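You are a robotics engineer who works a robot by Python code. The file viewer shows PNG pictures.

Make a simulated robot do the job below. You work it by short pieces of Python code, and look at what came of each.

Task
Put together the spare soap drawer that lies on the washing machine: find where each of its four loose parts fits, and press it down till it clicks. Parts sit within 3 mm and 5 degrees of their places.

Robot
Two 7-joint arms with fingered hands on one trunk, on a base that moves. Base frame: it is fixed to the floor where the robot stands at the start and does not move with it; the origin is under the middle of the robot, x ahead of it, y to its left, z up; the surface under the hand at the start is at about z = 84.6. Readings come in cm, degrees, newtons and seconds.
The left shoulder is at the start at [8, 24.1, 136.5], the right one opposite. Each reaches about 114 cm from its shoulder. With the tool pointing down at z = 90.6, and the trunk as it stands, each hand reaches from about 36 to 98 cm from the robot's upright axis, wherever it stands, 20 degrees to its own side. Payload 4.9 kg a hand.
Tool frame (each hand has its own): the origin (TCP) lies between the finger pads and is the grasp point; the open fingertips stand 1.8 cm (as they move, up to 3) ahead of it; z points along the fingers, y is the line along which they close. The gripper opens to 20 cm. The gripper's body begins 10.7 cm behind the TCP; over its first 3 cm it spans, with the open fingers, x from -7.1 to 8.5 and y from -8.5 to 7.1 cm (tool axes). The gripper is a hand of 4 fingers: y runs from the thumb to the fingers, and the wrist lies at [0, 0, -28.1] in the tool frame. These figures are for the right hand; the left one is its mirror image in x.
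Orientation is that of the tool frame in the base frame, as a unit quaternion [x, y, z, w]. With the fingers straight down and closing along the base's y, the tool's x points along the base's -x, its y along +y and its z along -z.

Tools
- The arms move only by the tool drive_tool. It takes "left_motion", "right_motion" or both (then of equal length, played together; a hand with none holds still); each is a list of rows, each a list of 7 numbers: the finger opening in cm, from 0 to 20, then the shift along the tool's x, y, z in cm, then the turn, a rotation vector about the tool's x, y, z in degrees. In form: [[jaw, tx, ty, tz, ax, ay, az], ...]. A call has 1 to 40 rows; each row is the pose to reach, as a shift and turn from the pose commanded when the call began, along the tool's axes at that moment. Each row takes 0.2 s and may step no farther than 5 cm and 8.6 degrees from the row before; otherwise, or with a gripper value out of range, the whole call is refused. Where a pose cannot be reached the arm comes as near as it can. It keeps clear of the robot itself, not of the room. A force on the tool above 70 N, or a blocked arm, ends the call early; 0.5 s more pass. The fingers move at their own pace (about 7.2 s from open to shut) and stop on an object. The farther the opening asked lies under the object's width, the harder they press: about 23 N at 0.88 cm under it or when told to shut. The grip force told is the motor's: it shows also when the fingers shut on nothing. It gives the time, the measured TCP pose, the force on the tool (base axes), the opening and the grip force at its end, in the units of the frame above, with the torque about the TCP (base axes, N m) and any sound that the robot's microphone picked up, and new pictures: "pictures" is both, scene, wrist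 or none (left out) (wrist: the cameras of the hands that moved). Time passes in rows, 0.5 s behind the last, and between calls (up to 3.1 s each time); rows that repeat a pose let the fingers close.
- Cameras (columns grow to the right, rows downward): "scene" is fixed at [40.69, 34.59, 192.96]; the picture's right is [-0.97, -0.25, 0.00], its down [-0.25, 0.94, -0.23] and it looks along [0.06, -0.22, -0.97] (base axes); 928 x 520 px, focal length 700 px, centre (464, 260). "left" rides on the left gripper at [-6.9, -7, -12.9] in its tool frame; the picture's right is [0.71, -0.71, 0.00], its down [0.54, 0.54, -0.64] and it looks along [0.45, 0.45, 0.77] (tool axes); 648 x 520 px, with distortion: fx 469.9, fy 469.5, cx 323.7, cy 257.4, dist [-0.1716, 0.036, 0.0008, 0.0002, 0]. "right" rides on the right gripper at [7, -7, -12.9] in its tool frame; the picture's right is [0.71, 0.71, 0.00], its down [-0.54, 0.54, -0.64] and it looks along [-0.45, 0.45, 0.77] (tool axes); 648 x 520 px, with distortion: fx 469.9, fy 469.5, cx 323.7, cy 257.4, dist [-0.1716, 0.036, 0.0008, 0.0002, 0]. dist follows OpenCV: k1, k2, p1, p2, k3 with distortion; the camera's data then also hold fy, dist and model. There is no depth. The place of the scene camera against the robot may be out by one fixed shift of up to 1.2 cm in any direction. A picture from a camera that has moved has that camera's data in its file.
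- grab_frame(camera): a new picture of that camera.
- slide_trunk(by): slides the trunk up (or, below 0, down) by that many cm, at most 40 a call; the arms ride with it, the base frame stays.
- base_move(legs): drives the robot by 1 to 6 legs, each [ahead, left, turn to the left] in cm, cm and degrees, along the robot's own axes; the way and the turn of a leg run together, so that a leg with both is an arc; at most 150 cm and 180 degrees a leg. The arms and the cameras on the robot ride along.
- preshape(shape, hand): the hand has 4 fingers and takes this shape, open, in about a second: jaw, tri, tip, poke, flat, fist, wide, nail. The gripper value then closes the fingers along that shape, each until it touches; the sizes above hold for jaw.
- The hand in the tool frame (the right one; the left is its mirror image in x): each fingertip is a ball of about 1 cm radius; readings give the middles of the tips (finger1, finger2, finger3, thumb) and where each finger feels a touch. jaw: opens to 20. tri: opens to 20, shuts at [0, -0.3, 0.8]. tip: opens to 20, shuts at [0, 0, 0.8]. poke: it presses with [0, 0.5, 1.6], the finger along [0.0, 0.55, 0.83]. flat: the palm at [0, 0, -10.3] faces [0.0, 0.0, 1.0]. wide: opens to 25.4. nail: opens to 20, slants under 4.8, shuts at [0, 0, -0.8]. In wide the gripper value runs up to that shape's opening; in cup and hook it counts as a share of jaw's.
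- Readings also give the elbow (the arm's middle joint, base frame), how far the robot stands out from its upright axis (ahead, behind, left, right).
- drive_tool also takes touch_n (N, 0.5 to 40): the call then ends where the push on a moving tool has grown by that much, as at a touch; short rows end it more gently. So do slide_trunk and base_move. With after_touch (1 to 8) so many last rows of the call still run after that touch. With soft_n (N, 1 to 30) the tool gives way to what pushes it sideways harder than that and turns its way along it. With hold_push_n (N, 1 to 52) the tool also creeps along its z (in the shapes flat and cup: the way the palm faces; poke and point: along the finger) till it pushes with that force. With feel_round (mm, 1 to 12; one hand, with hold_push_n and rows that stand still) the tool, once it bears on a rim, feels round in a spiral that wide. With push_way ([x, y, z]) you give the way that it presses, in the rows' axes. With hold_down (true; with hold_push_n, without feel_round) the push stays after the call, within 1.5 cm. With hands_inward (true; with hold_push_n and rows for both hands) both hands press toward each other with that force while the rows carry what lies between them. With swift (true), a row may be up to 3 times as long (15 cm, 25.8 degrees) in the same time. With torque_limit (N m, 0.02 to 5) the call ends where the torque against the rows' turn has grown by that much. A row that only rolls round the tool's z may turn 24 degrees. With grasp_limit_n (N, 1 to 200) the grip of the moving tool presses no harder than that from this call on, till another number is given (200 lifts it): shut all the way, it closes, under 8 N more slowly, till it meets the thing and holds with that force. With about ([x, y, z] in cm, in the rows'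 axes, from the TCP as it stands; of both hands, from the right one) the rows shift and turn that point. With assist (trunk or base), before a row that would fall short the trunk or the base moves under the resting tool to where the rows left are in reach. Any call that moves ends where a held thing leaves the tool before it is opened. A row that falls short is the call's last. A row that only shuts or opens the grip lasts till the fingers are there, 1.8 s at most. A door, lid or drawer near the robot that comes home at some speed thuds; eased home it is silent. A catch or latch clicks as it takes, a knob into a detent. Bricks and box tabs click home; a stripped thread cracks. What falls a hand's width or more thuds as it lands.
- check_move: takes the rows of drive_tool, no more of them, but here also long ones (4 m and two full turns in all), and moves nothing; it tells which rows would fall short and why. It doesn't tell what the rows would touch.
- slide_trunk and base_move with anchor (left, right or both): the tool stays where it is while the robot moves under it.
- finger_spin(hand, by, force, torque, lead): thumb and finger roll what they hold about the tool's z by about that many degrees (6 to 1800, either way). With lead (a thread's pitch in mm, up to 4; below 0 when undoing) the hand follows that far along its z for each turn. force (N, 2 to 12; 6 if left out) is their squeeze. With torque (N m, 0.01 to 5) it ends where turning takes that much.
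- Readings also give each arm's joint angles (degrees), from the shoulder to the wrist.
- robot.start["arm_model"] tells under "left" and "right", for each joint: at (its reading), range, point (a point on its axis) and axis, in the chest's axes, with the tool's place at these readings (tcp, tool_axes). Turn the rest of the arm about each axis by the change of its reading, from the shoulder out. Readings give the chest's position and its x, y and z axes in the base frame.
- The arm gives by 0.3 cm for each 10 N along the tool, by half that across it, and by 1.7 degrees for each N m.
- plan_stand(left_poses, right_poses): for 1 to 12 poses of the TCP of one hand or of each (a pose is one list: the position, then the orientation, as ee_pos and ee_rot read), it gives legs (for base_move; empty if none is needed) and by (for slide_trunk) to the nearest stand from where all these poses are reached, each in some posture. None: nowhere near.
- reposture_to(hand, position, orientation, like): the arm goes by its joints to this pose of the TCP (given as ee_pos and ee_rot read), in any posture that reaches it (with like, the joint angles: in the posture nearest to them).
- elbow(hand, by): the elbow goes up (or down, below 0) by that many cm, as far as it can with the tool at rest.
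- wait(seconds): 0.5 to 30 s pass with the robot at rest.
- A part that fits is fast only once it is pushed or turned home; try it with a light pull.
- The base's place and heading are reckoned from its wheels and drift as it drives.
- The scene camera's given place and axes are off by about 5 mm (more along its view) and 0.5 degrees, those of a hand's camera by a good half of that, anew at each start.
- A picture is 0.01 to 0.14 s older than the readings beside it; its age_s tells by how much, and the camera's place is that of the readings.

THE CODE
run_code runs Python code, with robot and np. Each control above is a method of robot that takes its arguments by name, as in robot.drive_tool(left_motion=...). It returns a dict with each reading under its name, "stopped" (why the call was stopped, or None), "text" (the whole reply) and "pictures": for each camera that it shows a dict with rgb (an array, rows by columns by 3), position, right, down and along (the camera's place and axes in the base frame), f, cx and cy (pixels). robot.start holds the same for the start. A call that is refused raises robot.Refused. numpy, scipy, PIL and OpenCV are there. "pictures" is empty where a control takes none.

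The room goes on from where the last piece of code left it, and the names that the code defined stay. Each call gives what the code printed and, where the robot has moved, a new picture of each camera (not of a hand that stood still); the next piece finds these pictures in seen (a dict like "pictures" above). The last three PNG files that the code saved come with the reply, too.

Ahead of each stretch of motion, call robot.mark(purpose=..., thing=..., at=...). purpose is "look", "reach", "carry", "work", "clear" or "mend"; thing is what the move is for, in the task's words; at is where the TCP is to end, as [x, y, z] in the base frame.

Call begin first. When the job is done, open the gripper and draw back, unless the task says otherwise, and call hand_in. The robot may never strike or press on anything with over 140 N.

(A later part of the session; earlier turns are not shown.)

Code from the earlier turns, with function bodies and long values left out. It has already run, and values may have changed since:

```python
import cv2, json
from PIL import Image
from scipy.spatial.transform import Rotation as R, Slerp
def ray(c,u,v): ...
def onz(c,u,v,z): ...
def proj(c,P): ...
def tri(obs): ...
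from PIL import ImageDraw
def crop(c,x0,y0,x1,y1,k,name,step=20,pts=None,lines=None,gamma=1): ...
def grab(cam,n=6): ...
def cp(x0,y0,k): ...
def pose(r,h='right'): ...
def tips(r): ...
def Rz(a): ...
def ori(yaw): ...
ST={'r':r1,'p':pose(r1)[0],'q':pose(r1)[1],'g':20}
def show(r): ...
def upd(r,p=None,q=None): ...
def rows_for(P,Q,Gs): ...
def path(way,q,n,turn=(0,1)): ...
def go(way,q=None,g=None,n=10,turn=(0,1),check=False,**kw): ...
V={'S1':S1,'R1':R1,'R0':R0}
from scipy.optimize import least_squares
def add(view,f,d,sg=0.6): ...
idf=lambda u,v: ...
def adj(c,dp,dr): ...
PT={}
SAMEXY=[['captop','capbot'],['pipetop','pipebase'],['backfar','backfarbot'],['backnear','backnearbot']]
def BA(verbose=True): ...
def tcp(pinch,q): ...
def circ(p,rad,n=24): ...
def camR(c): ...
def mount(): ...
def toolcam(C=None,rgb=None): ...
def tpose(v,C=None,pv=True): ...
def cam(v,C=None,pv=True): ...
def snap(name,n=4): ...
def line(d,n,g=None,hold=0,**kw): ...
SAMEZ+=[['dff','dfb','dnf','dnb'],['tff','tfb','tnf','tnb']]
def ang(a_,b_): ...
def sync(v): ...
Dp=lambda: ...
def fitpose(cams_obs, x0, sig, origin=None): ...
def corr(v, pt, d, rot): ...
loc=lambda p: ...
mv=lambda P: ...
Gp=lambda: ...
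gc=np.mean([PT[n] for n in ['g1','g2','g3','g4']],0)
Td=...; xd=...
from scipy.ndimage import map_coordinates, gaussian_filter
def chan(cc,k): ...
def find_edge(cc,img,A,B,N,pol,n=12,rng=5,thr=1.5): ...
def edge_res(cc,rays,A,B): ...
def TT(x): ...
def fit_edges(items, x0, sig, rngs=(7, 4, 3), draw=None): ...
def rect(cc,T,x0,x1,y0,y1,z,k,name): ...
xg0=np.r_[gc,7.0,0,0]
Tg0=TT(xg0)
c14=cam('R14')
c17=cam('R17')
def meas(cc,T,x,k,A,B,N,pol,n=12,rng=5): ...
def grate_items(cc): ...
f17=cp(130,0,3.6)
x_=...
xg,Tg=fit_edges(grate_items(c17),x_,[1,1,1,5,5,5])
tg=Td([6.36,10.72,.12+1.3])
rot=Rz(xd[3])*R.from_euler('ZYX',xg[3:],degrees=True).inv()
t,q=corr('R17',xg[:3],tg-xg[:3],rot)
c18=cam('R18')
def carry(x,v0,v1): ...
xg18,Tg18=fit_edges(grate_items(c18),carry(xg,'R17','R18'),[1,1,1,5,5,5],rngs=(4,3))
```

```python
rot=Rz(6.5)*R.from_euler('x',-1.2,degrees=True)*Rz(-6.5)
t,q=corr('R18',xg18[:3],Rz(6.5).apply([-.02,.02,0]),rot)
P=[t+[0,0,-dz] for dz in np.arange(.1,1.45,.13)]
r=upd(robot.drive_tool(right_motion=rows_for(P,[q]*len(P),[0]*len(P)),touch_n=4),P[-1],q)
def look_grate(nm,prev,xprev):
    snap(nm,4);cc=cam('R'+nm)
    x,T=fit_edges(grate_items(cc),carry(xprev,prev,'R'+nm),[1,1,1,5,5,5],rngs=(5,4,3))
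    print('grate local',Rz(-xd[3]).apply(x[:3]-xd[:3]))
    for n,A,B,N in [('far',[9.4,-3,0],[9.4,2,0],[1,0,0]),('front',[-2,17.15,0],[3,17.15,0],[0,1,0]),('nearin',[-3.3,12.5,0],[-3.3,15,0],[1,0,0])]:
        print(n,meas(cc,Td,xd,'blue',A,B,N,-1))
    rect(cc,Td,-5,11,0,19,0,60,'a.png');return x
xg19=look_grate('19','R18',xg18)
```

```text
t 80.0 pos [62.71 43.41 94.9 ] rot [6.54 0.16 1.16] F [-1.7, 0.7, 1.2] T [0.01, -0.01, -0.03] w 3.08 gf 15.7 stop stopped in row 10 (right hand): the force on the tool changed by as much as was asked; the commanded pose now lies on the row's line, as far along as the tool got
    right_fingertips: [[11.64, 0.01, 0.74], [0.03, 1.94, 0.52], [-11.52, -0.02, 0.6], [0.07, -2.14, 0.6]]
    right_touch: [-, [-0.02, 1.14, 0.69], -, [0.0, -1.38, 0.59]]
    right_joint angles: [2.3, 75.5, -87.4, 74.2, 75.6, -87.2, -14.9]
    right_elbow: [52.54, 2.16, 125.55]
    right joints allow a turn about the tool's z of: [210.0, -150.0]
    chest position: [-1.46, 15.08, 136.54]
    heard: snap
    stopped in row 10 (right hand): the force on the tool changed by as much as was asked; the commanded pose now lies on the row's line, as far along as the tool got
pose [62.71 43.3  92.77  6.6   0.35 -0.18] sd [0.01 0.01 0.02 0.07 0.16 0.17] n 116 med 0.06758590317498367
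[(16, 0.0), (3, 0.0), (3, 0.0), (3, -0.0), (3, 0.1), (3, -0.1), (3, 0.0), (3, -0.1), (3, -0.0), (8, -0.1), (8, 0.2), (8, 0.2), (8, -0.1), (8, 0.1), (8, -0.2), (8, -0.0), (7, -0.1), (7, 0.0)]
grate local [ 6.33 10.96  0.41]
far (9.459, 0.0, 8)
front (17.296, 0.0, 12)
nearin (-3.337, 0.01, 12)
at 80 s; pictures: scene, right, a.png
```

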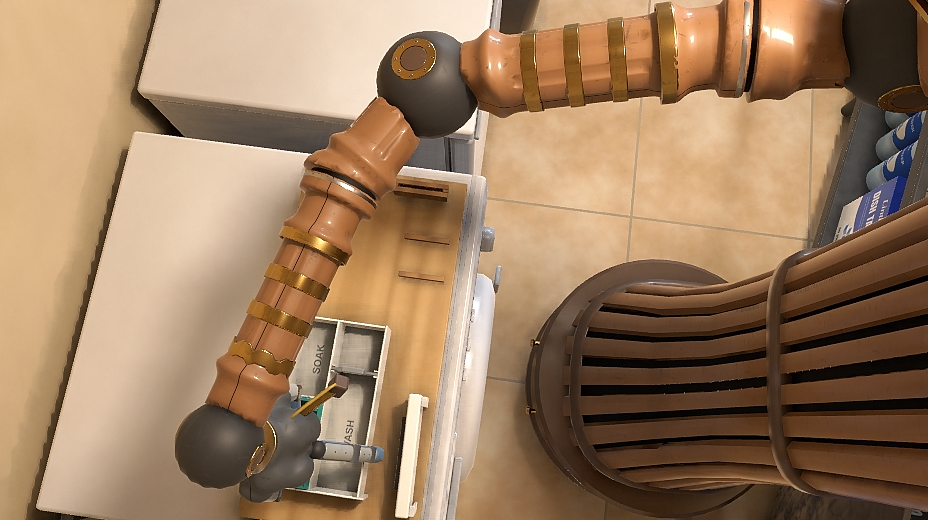

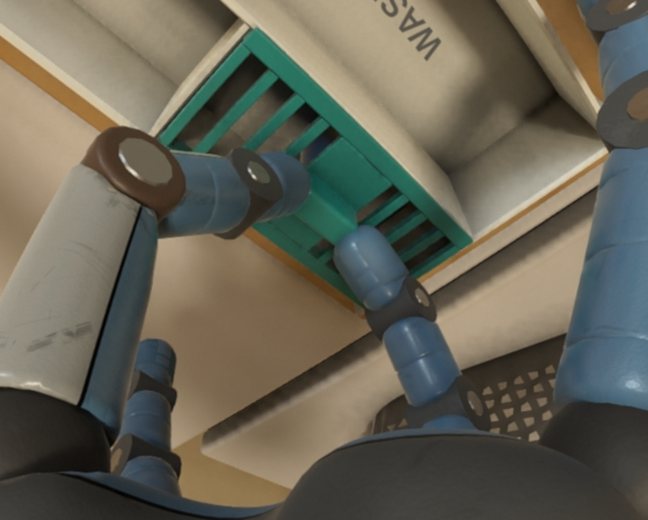

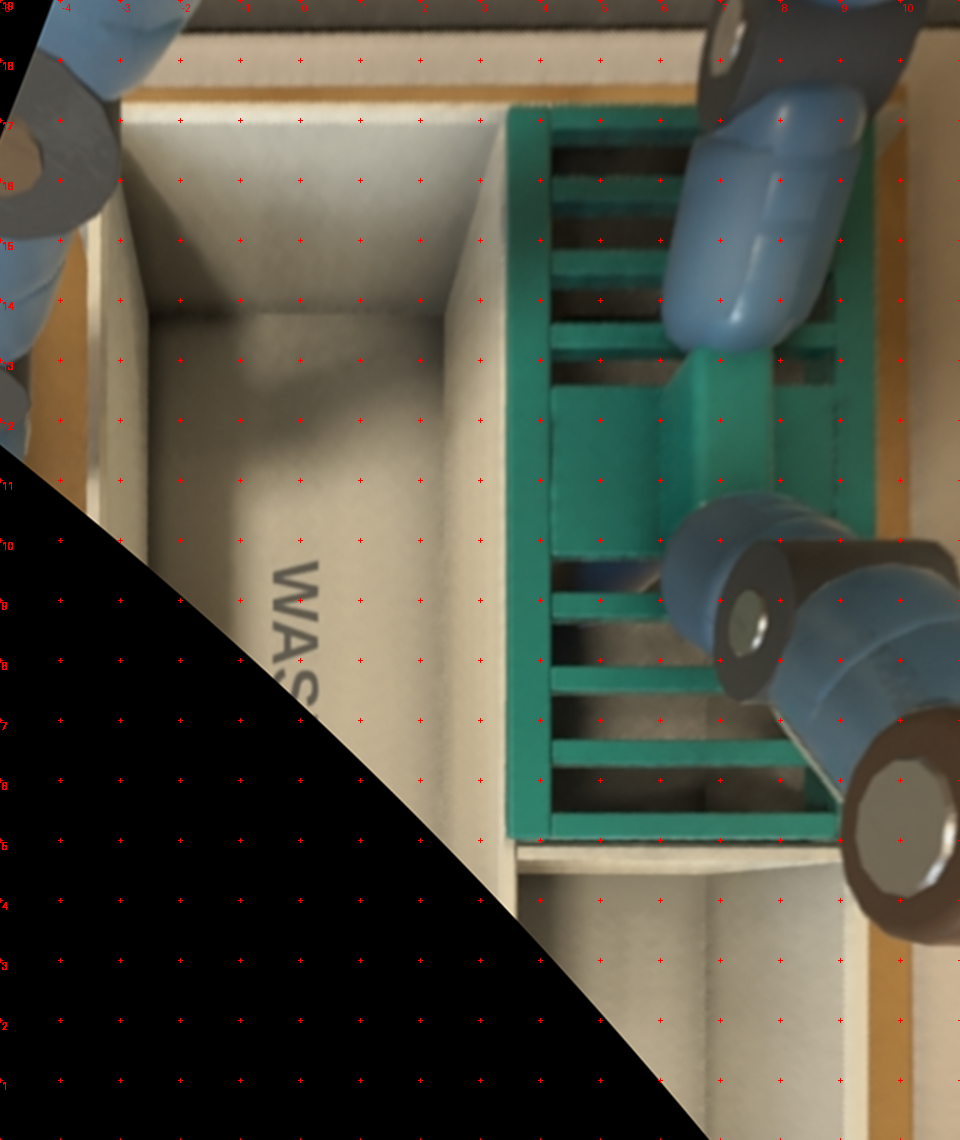

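```python
robot.mark(purpose="work",thing="green grate cover",at=[62.7,43.4,94.8])
r=line([0,0,-.6],4,hold=2,touch_n=18)
fz=r['right_mean force'][2] if 'right_mean force' in r else r['right_contact_force'][2]
r=line([0,0,fz/16.5+.17],4,hold=3)
xg20=look_grate('20','R19',xg19)
```

```text
t 81.4 pos [62.67 43.27 94.81] rot [6.54 0.05 1.15] F [-1.7, -2.0, 10.4] T [-0.07, 0.0, -0.02] w 3.11 gf 16.3 stop None
    right_mean force: [-1.41, -0.51, 9.48]
    right_fingertips: [[11.64, 0.01, 0.74], [0.06, 1.87, 0.5], [-11.52, -0.02, 0.6], [0.0, -1.93, 0.58]]
    right_touch: [-, [0.08, 1.13, 0.46], -, [-0.05, -1.38, 0.62]]
    right_joint angles: [2.2, 75.3, -87.4, 73.9, 75.4, -87.1, -15.1]
    right_elbow: [52.6, 2.26, 125.34]
    right joints allow a turn about the tool's z of: [210.0, -150.0]
    chest position: [-1.41, 15.18, 136.53]
t 82.9 pos [62.85 43.22 95.08] rot [6.65 0.05 1.15] F [1.2, 0.2, -1.6] T [-0.01, 0.02, 0.02] w 3.06 gf 16.5 stop None
    right_mean force: [0.07, 0.22, -1.74]
    right_fingertips: [[11.64, 0.01, 0.74], [-0.01, 1.86, 0.46], [-11.52, -0.02, 0.6], [-0.05, -2.06, 0.64]]
    right_touch: [-, [-0.05, 1.17, 0.6], -, [0.07, -1.43, 0.65]]
    right_joint angles: [2.5, 75.4, -87.2, 74.6, 75.4, -87.4, -14.9]
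    right_elbow: [52.51, 2.14, 125.17]
    right joints allow a turn about the tool's z of: [210.0, -150.0]
    chest position: [-1.36, 15.02, 136.56]
pose [62.93 43.14 92.97  6.   -0.28 -0.23] sd [0.01 0.01 0.02 0.07 0.16 0.17] n 116 med 0.0701806328906329
[(16, 0.0), (3, -0.0), (3, 0.1), (3, 0.0), (3, 0.0), (3, 0.1), (3, -0.0), (3, -0.2), (3, -0.0), (8, -0.1), (8, 0.1), (8, 0.1), (8, -0.1), (8, 0.1), (8, -0.1), (8, -0.0), (7, -0.0), (7, 0.1)]
grate local [ 6.53 10.78  0.61]
far (9.469, 0.02, 6)
front (17.296, 0.0, 12)
nearin (-3.153, 0.01, 12)
at 83 s; pictures: scene, a.png
```

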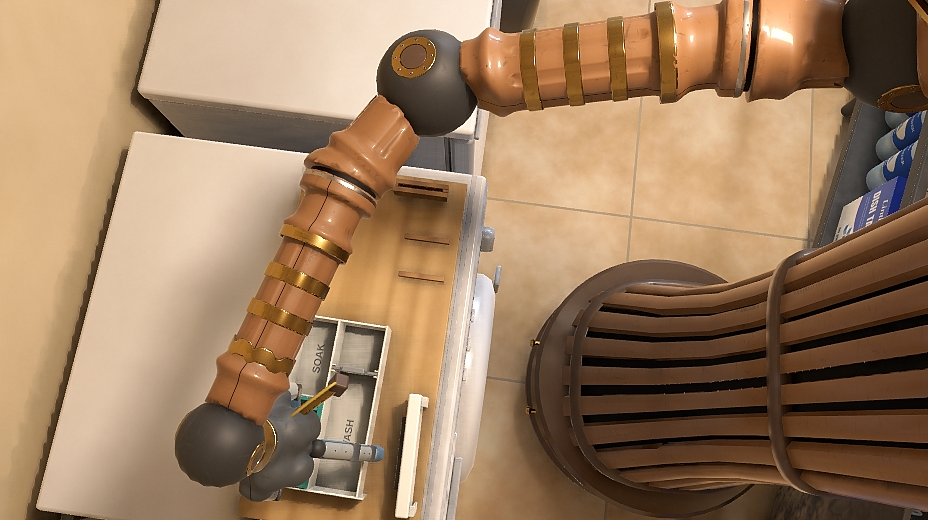

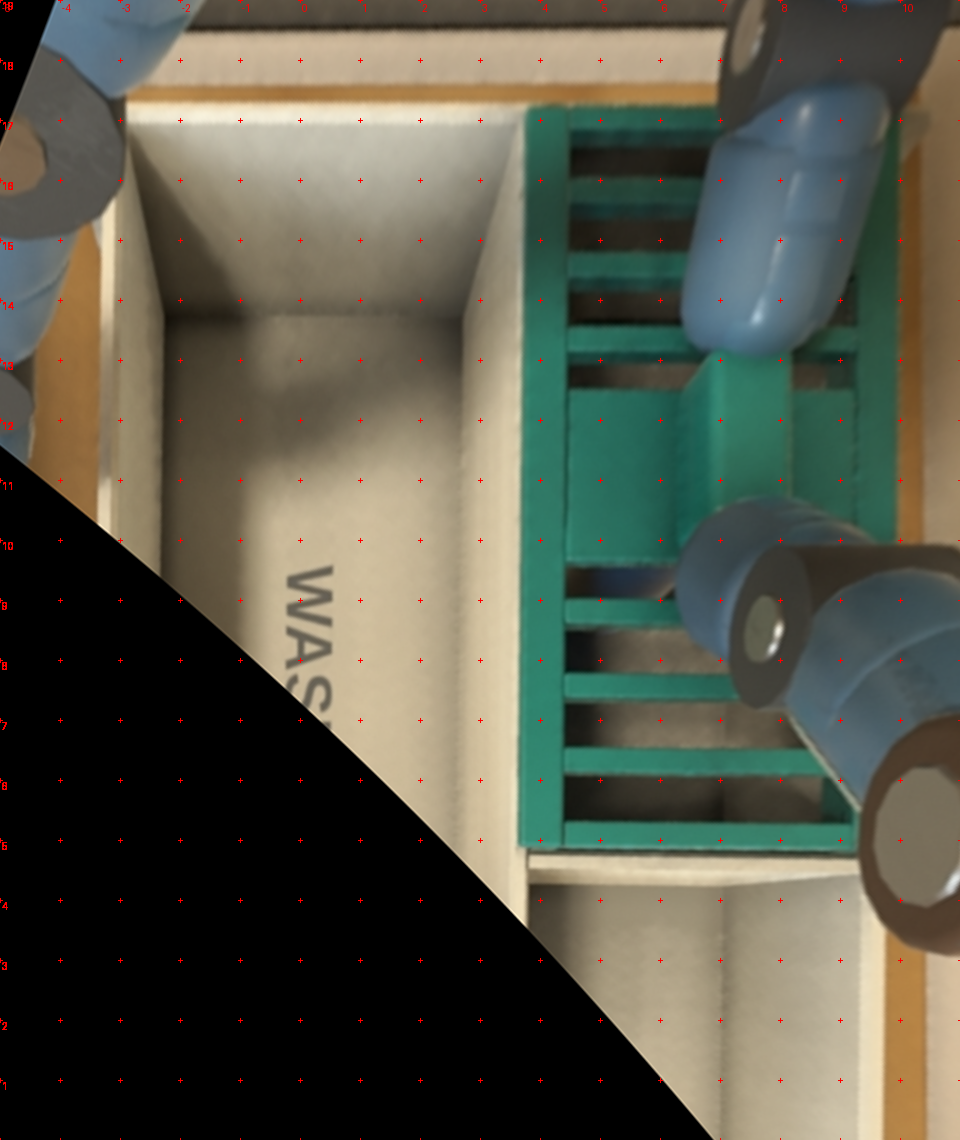

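```python
crop(cam('R11'),440,0,630,230,5.5,'a.png',step=10,gamma=1.8)
crop(cam('R13'),490,0,630,200,6,'b.png',step=10,gamma=1.8)
Sm=dict(cam('S'));Sm['rgb']=np.mean([V[k]['rgb'] for k in ['S1','S2','S3','S4','S5','S8','S9','S10','S14','S15','S16']],0)
crop(Sm,385,385,440,520,10,'c.png',step=10,gamma=2.5)
```

```text
at 83 s; pictures: a.png, b.png, c.png
```

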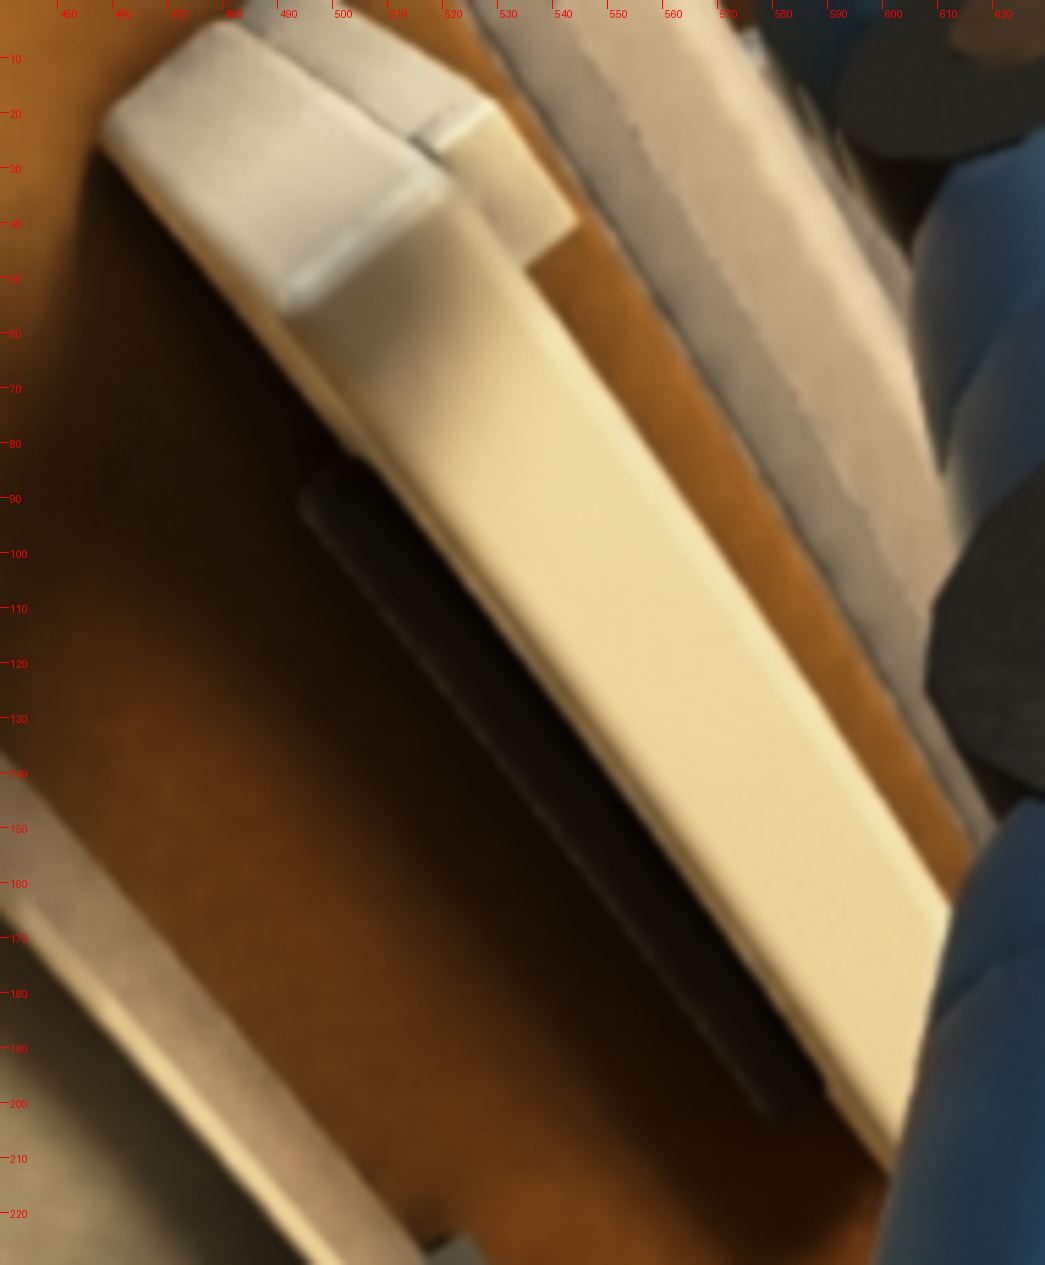

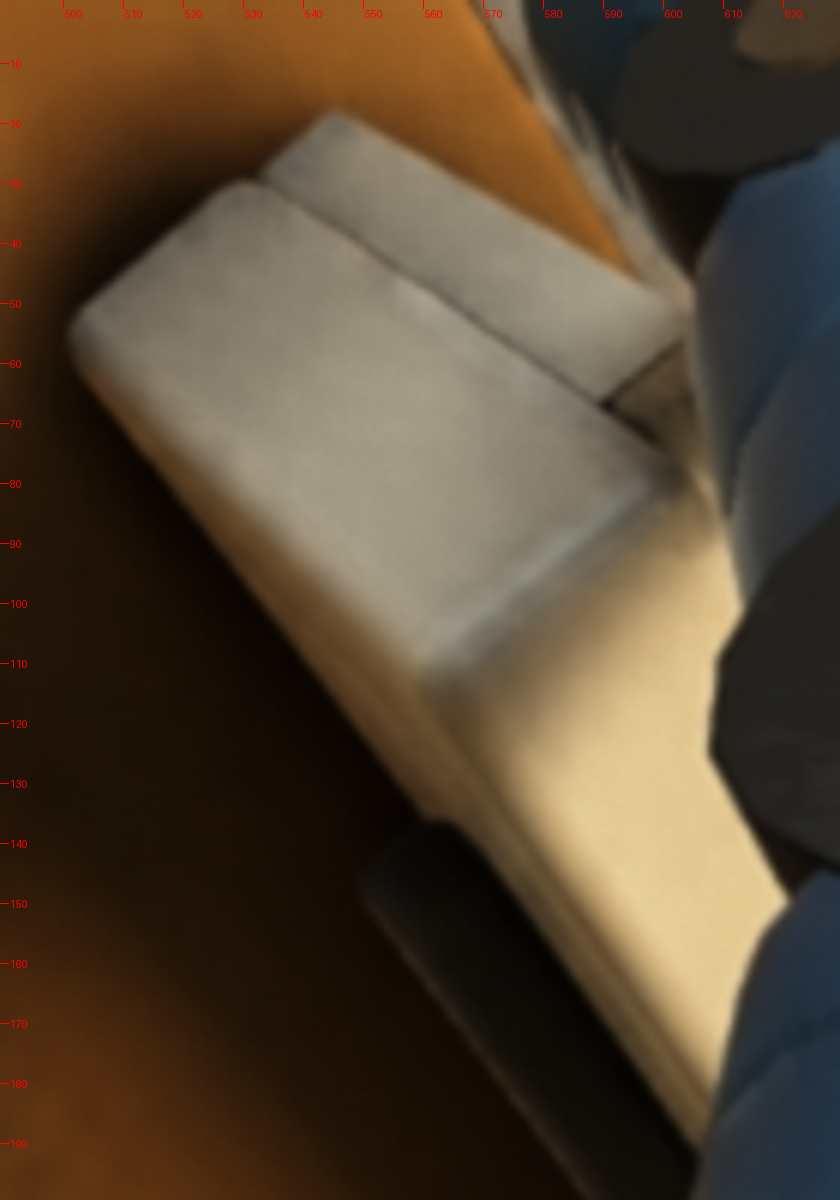

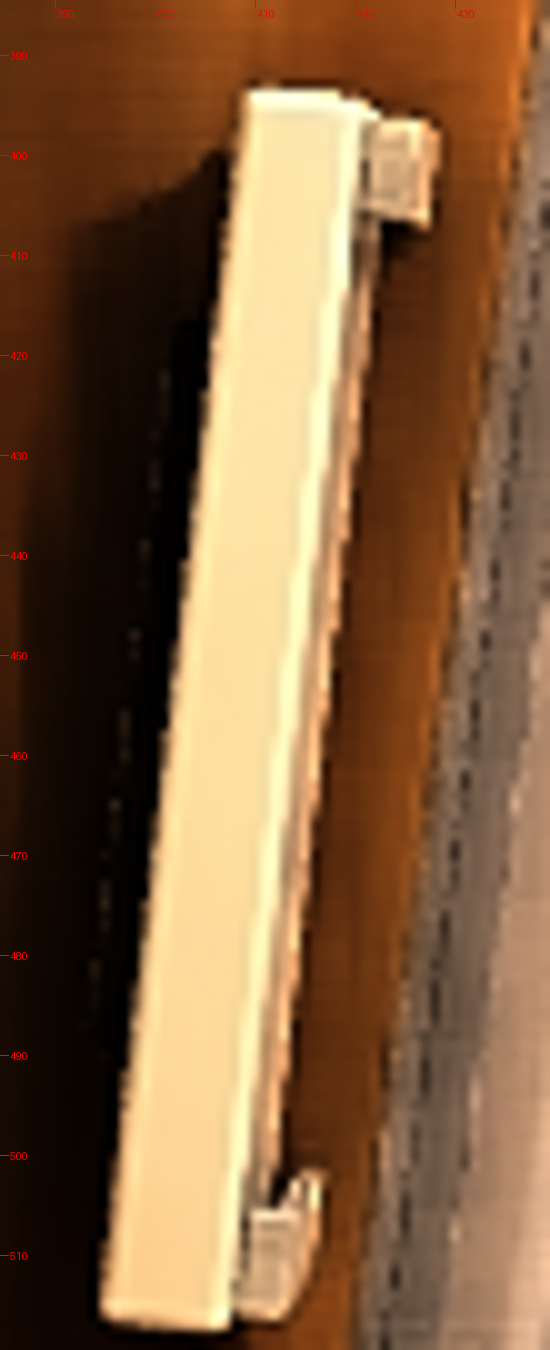

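```python
robot.mark(purpose="clear",thing="green grate cover",at=[62.8,43.2,99])
r=line([0,0,-.12],1,g=4.2,hold=3)
ST['p'],ST['q']=pose(r)
pc=np.mean([PT[n] for n in ['p1','p2','p3','p4']],0);py=(ang(PT['p4'],PT['p1'])+ang(PT['p3'],PT['p2']))/2-180
print(pc,py)
qp=ori(py)
robot.mark(purpose="reach",thing="white front panel",at=[pc[0],pc[1],93.2])
W=[ST['p']+[0,0,3],ST['p']+[-1,0,5.5],[pc[0]+3,pc[1]+.3,100.3],[pc[0],pc[1],98.5]]
go(W,qp,3.4,n=22,turn=(.2,1),check=True)
r=go(W,qp,[4.2]*8+[3.4]*14,n=22,turn=(.2,1))
R21,S21=snap('21',6)
crop(cam('R21'),150,0,520,300,3.6,'a.png',step=10,lines=[[PT[n] for n in ['p1','p2','p3','p4','p1']]],gamma=1.5);print(tpose('R21')[0])
crop(S21,245,305,445,520,5,'b.png')
```

```text
t 84.2 pos [62.88 43.23 95.08] rot [6.54 0.04 1.27] F [0.2, -0.5, -0.6] T [-0.02, -0.02, 0.0] w 4.21 gf 0.1 stop None
    right_mean force: [-0.04, -0.2, -0.14]
    right_fingertips: [[13.27, -0.01, -0.21], [-0.03, 2.81, 0.76], [-13.13, 0.06, -0.18], [-0.04, -2.88, 0.74]]
    right_joint angles: [2.5, 75.4, -87.2, 74.5, 75.4, -87.4, -14.9]
    right_elbow: [52.51, 2.14, 125.17]
    right joints allow a turn about the tool's z of: [210.0, -150.0]
    chest position: [-1.38, 15.01, 136.56]
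[47.1  40.89 93.49] -81.02974927685676
every row is in reach
right fingertips at the last pose, as now bent (base frame): [[44.9, 54.0, 98.6], [49.7, 41.3, 97.6], [49.0, 27.9, 98.5], [44.1, 40.4, 97.6]]
t 88.8 pos [46.94 40.89 98.33] rot [-80.76   0.17  -0.15] F [0.5, -0.4, 0.7] T [0.0, -0.03, 0.0] w 3.45 gf 0.0 stop None
    right_fingertips: [[14.57, 0.01, -1.31], [0.03, 2.8, 0.74], [-14.58, -0.03, -1.28], [0.02, -2.7, 0.92]]
    right_joint angles: [5.3, 68.1, -82.6, 100.8, 69.4, -100.6, 92.8]
    right_elbow: [51.22, -0.04, 120.45]
    right joints allow a turn about the tool's z of: [80.0, -260.0]
    chest position: [-1.46, 15.04, 136.62]
[46.94 40.85 98.31]
at 89 s; pictures: scene, right, a.png, b.png
```

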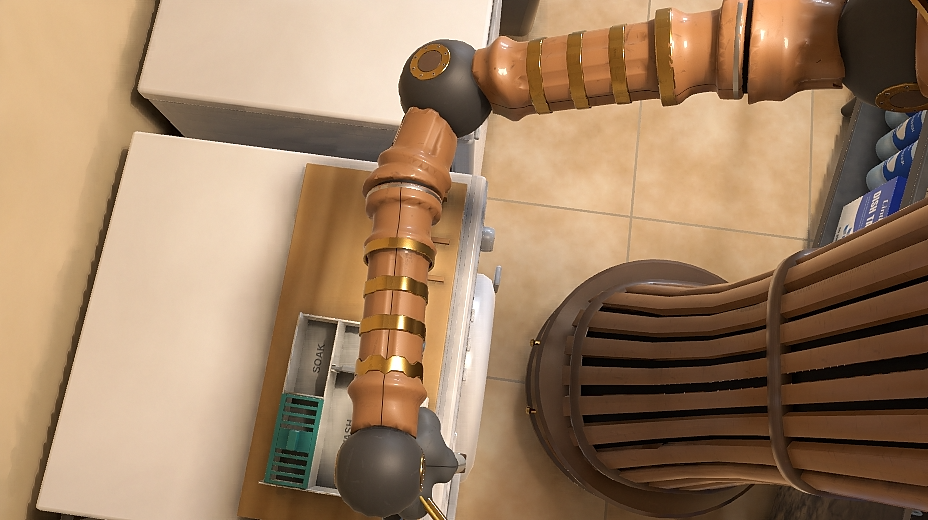

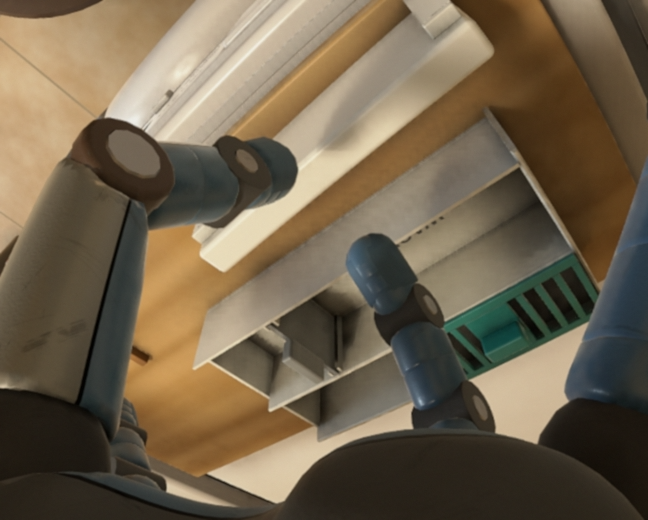

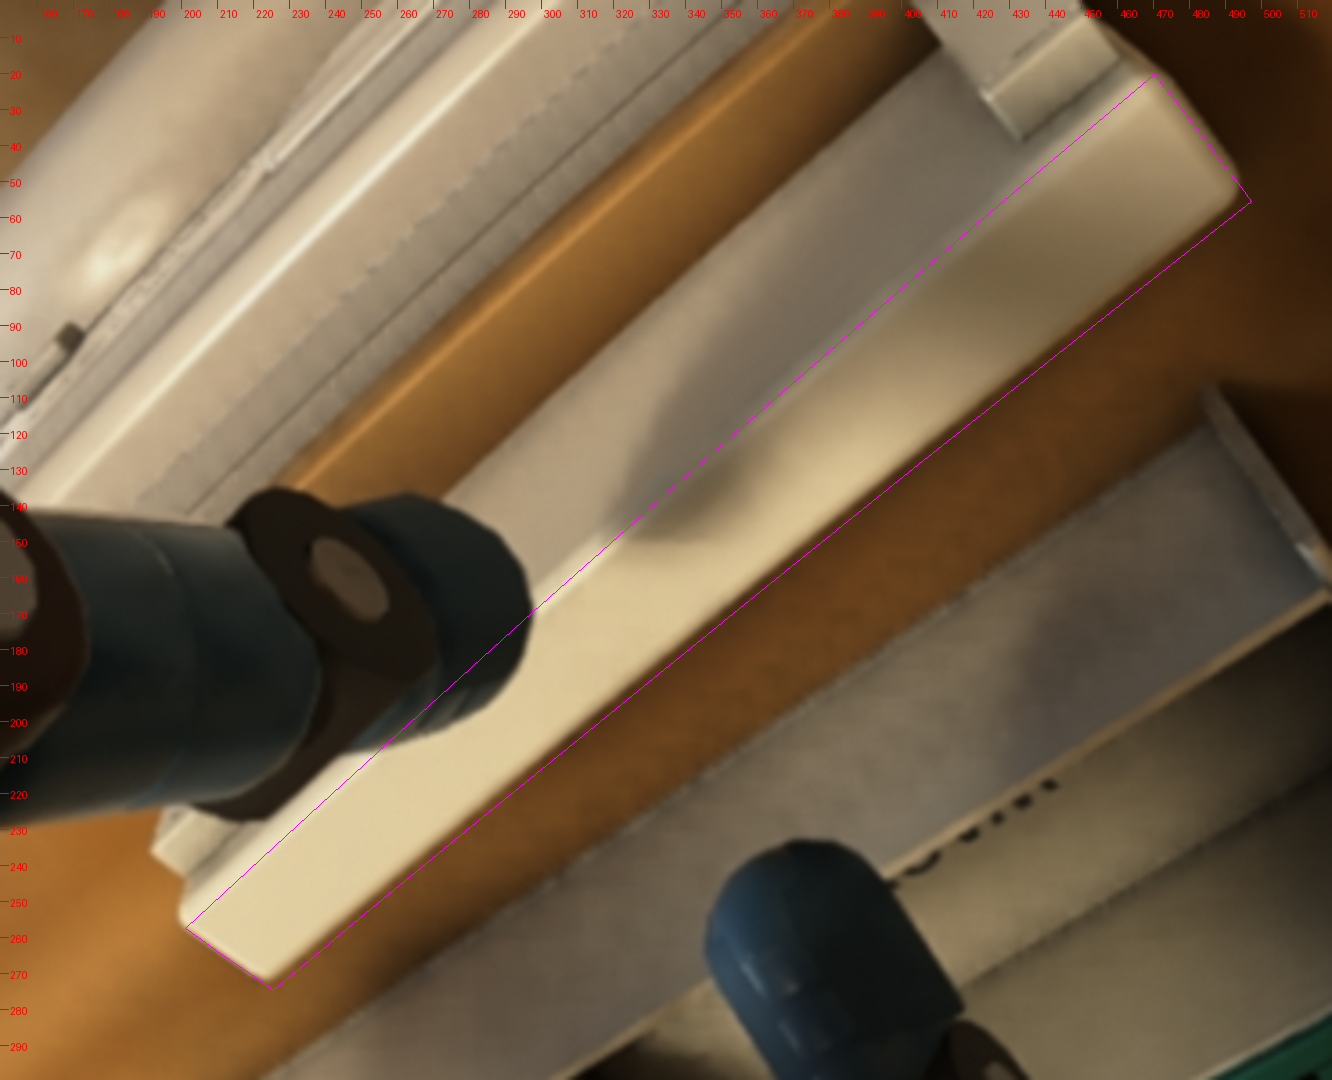

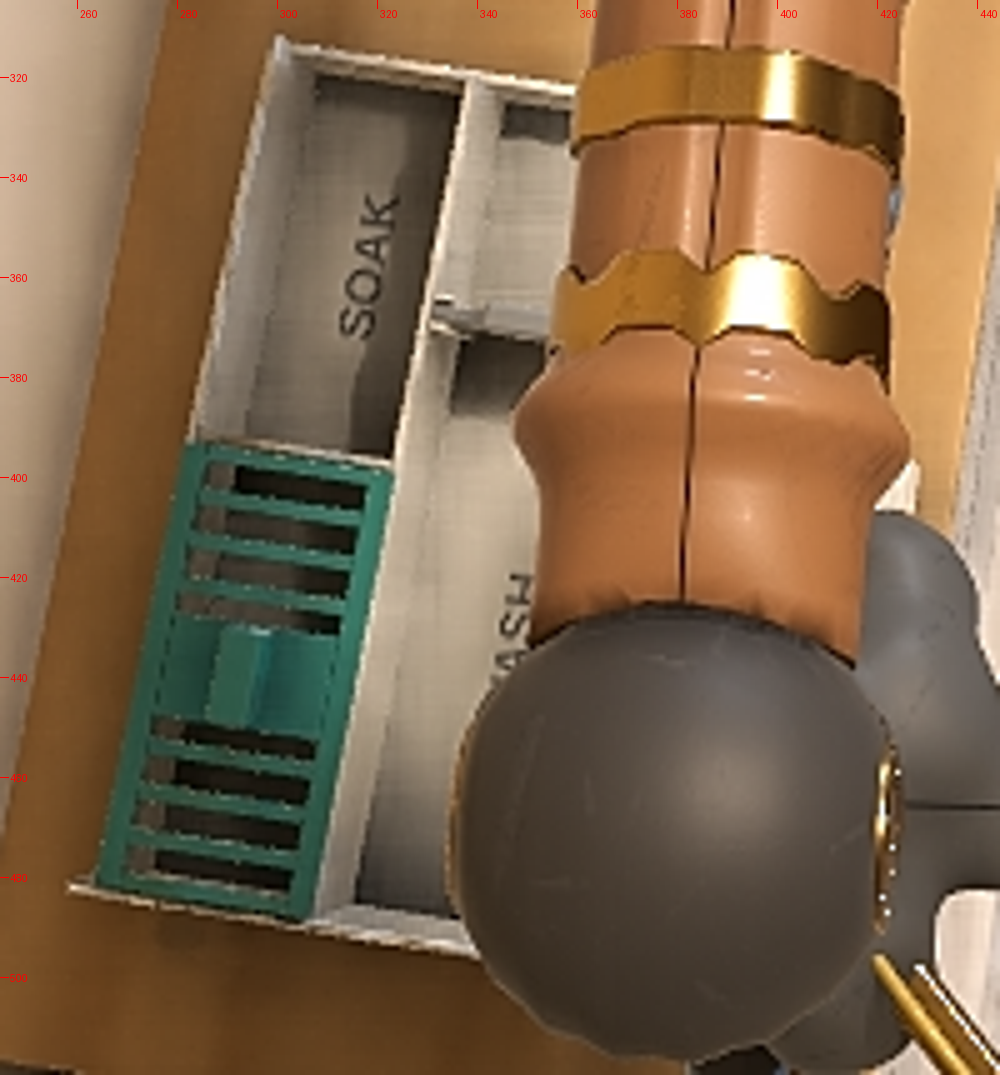

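```python
add('R11',cp(440,0,5.5),{'Fob':(493,103),'Fib':(580,220)},.8)
add('S',cp(385,385,10),{'Fob':(431,121),'Fib':(420,218),'Nib':(302,1216),'Nob':(288,1320),'Nibb':(328,1171)},.7)
add('R21',cp(150,0,3.6),{'Fob':(151,851),'Nib':(987,100),'Nob':(1083,20)},.8)
add('R21',cp(150,0,3.6),{'p1':(268,986),'p4':(1250,193)},1.5)
add('R13',cp(490,0,6),{'Fobb':(340,106)},.8)
add('R12',cp(60,0,2.2),{'Fob':(1092,37),'Fib':(1131,90)},1)
SAMEZ+=[['Fob','Fib','Nib','Nob']];SAMEZ[2]+=['Fobb','Nibb'];SAMEXY+=[['Fob','Fobb'],['Nib','Nibb']]
BA(False)
for n in ['Fob','Fib','Nib','Nob','Fobb','Nibb','p1','p2','p3','p4','flfar','flnear']:print(n,PT[n])
yawp=ang(PT['Fob']+PT['Fib'],PT['Nob']+PT['Nib']);print(yawp)
o=np.mean([PT[n] for n in ['Fob','Fib','Nib','Nob']],0)+Rz(yawp).apply([0,.9,0]);o[2]=PT['bc'][2]
xp0=np.r_[o,yawp,0,0];Tp0=TT(xp0);c21=cam('R21')
for n in ['Fob','Fib','Nib','Nob','Fobb','Nibb','p1','p2','p3','p4']:print(n,Rz(-yawp).apply(PT[n]-o))
print('Nip',Rz(-yawp).apply(onz(c21,*cp(150,0,3.6)(1022,139),PT['Nib'][2])-o))
print('face top',[meas(c21,Tp0,xp0,'blue',[x,1.6,6.3],[x+3,1.6,6.3],[0,1,0],-1) for x in(-7.5,-2,4)])
print('back bottom',[meas(c21,Tp0,xp0,'blue',[x,0,0],[x+3,0,0],[0,-1,0],-1) for x in(-6,-2)])
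print('back top R11',[meas(cam('R11'),Tp0,xp0,'blue',[x,0,6.3],[x+3,0,6.3],[0,-1,0],-1) for x in(-2,2.5)])
print('tcp',Rz(-yawp).apply(tpose('R21')[0]-o),tpose('R21')[0])
rect(c21,Tp0,-9,9,-4,3,6.3,70,'a.png')
```

```text
cost 41.249613199688994 420 237
s [ 0.41  0.01 -0.66  0.16  0.17 -0.11] [0.27 0.28 0.18 0.16 0.16 0.08] 
h [ 0.09  0.03 -0.16  0.33 -0.33 -0.52] [0.06 0.06 0.07 0.12 0.12 0.11]
R0 [-0.25  0.28 -0.01 -0.02  0.02 -0.04]
R1 [ 0.    0.04 -0.03  0.02  0.    0.05]
R10 [-0.01  0.01 -0.    0.    0.01 -0.01]
R11 [-0.02 -0.05 -0.02 -0.02  0.    0.03]
R12 [-0.03 -0.01 -0.   -0.    0.01  0.01]
R13 [-0.04  0.02  0.02  0.01  0.02 -0.01]
R14 [-0.01 -0.08  0.02 -0.01  0.   -0.01]
R1b [ 0.03 -0.03  0.02  0.02 -0.03 -0.03]
R2 [ 0.01 -0.01 -0.04 -0.04 -0.03 -0.  ]
R21 [ 0.04  0.    0.01 -0.   -0.01  0.02]
R3 [-0.05  0.    0.    0.01 -0.   -0.  ]
R4 [ 0.05  0.03  0.02  0.02 -0.01 -0.02]
R6 [ 0.06  0.   -0.   -0.   -0.04  0.01]
R8 [-0.04  0.01 -0.01 -0.    0.    0.01]
R9 [ 0.04 -0.    0.02  0.   -0.01  0.  ]
Fob [46.69 32.83 92.78]
Fib [46.46 34.14 92.78]
Nib [44.51 47.22 92.78]
Nob [44.33 48.48 92.78]
Fobb [46.7  32.83 87.17]
Nibb [44.51 47.22 87.17]
p1 [49.12 33.04 93.49]
p2 [47.55 32.81 93.48]
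p3 [44.97 48.76 93.48]
p4 [46.69 49.08 93.46]
flfar [65.81 50.   92.4 ]
flnear [51.58 48.3  92.41]
-81.46157699972687
Fob [ 7.93 -0.88  5.61]
Fib [ 6.6  -0.92  5.62]
Nib [-6.62 -0.91  5.62]
Nob [-7.9  -0.89  5.62]
Fobb [ 7.93 -0.88  0.  ]
Nibb [-6.63 -0.91  0.01]
p1 [8.08 1.55 6.33]
p2 [ 8.08 -0.04  6.32]
p3 [-8.08 -0.23  6.32]
p4 [-8.14  1.53  6.3 ]
Nip [-6.65 -0.32  5.62]
face top [(1.485, 0.0, 12), (1.49, 0.0, 12), (1.499, 0.0, 12)]
back bottom [(-0.211, 0.0, 12), (-0.215, 0.0, 12)]
back top R11 [(-0.209, 0.13, 12), (-0.193, 0.0, 12)]
tcp [ 0.04  0.59 11.16] [46.98 40.85 98.32]
at 89 s; pictures: a.png
```

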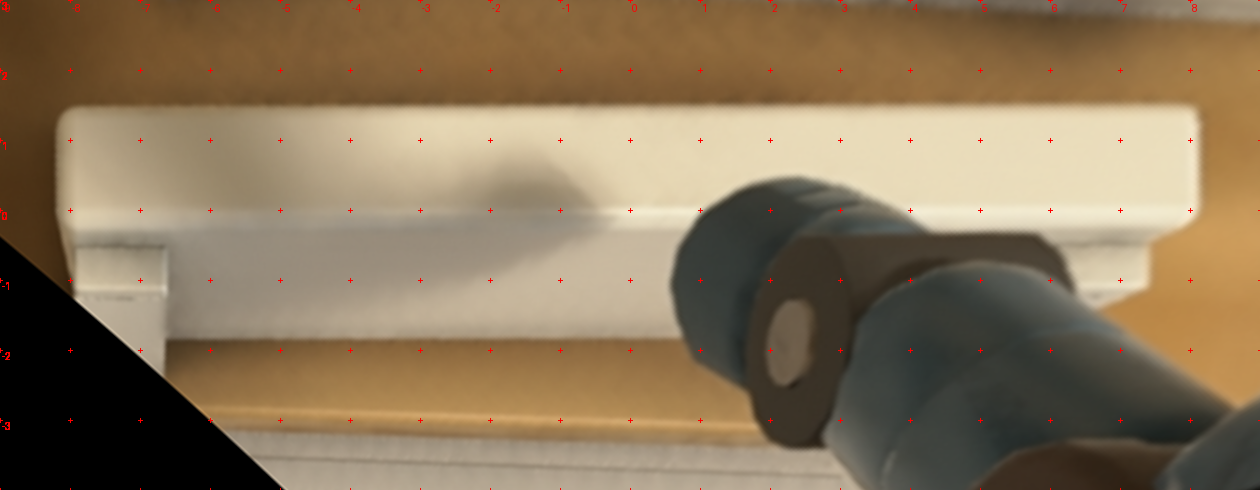

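```python
p,q=tpose('R21')
tg=Tp0([0,.70,6.13])
t,q=corr('R21',p,tg-p,ori(yawp)*q.inv())
r=go([t],q,3.4,n=8,touch_n=5)
snap('22');print('tcp',Rz(-yawp).apply(tpose('R22')[0]-o))
c22=cam('R22')
print('face top',[meas(c22,Tp0,xp0,'blue',[x,1.5,6.3],[x+2,1.5,6.3],[0,1,0],-1) for x in(-7.5,-4,4)])
print('back bottom',[meas(c22,Tp0,xp0,'blue',[x,-.2,0],[x+2,-.2,0],[0,-1,0],-1) for x in(-6,-3)])
rect(c22,Tp0,-9,9,-4,3,6.3,70,'a.png')
```

```text
t 91.4 pos [47.   40.93 93.32] rot [-81.89  -0.17   0.15] F [-0.2, 0.1, -0.1] T [-0.04, -0.02, 0.01] w 3.45 gf 0.1 stop None
    right_fingertips: [[14.57, 0.01, -1.31], [0.03, 2.8, 0.74], [-14.58, -0.03, -1.28], [0.02, -2.7, 0.92]]
    right_joint angles: [5.6, 65.4, -86.0, 98.7, 65.8, -97.3, 92.4]
    right_elbow: [50.53, -0.43, 118.05]
    right joints allow a turn about the tool's z of: [90.0, -270.0]
    chest position: [-1.45, 15.0, 136.51]
tcp [-0.02  0.64  6.07]
face top [(1.373, 0.0, 12), (1.377, 0.01, 12), (1.403, 0.0, 12)]
back bottom [(-0.329, 0.0, 12), (-0.319, 0.0, 12)]
at 91 s; pictures: scene, right, a.png
```

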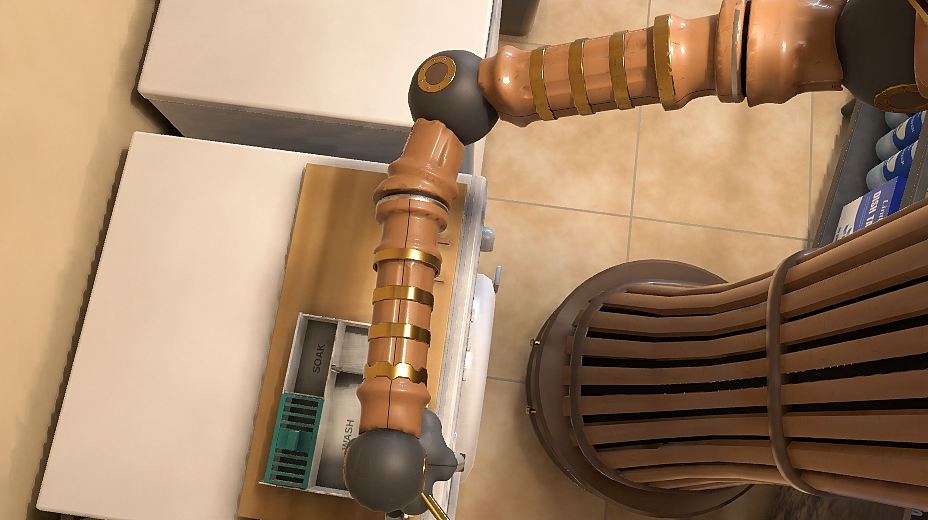

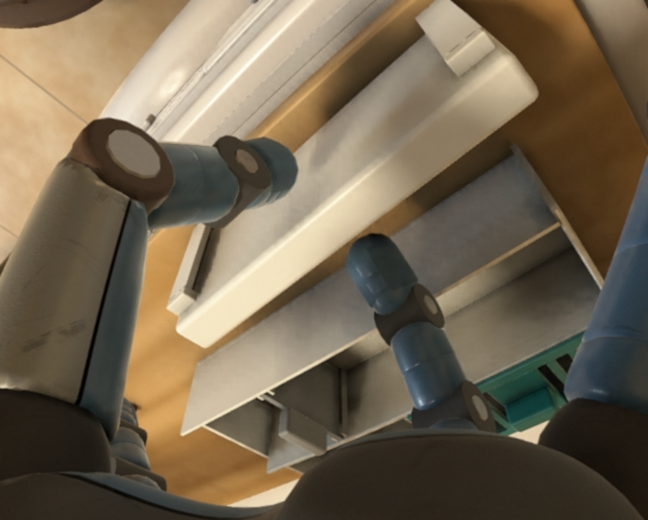

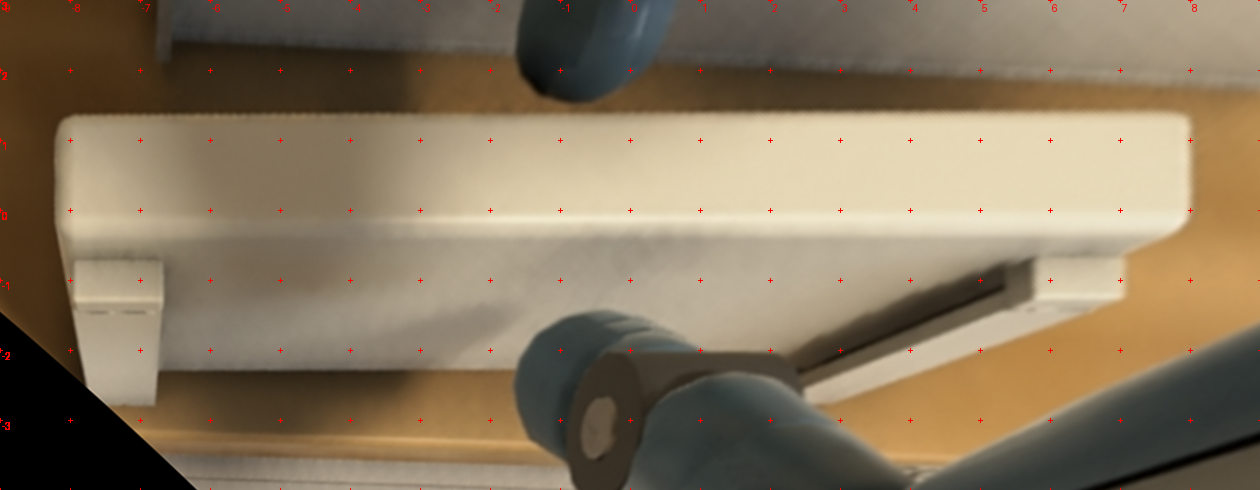

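```python
t=ST['p'];q=ST['q']
rows=rows_for([t]*7,[q]*7,[2.9,2.4,1.9,1.4,0,0,0]);ST['g']=0
r=upd(robot.drive_tool(right_motion=rows,grasp_limit_n=22),t,q)
snap('23');c23=cam('R23')
crop(c22,400,0,550,120,8,'a.png',step=10,gamma=1.3)
crop(c22,150,210,250,360,8,'b.png',step=10,gamma=1.3)
rect(c23,Tp0,-9,9,-4,3,6.3,70,'c.png')
```

```text
t 93.8 pos [47.01 40.93 93.32] rot [-81.89  -0.17   0.15] F [0.5, 0.2, 0.2] T [0.01, -0.02, 0.01] w 2.79 gf 21.7 stop None
    right_mean force: [0.0, -0.08, 0.26]
    right_fingertips: [[11.65, 0.05, 0.56], [-0.05, 1.41, 0.31], [-11.64, -0.05, 0.6], [0.0, -1.65, 0.55]]
    right_touch: [-, [0.0, 0.75, 0.35], -, [0.0, -0.96, 0.44]]
    right_joint angles: [5.6, 65.4, -86.0, 98.7, 65.7, -97.3, 92.4]
    right_elbow: [50.53, -0.43, 118.05]
    right joints allow a turn about the tool's z of: [90.0, -270.0]
    chest position: [-1.45, 15.0, 136.51]
at 94 s; pictures: scene, right, a.png, b.png, c.png
```

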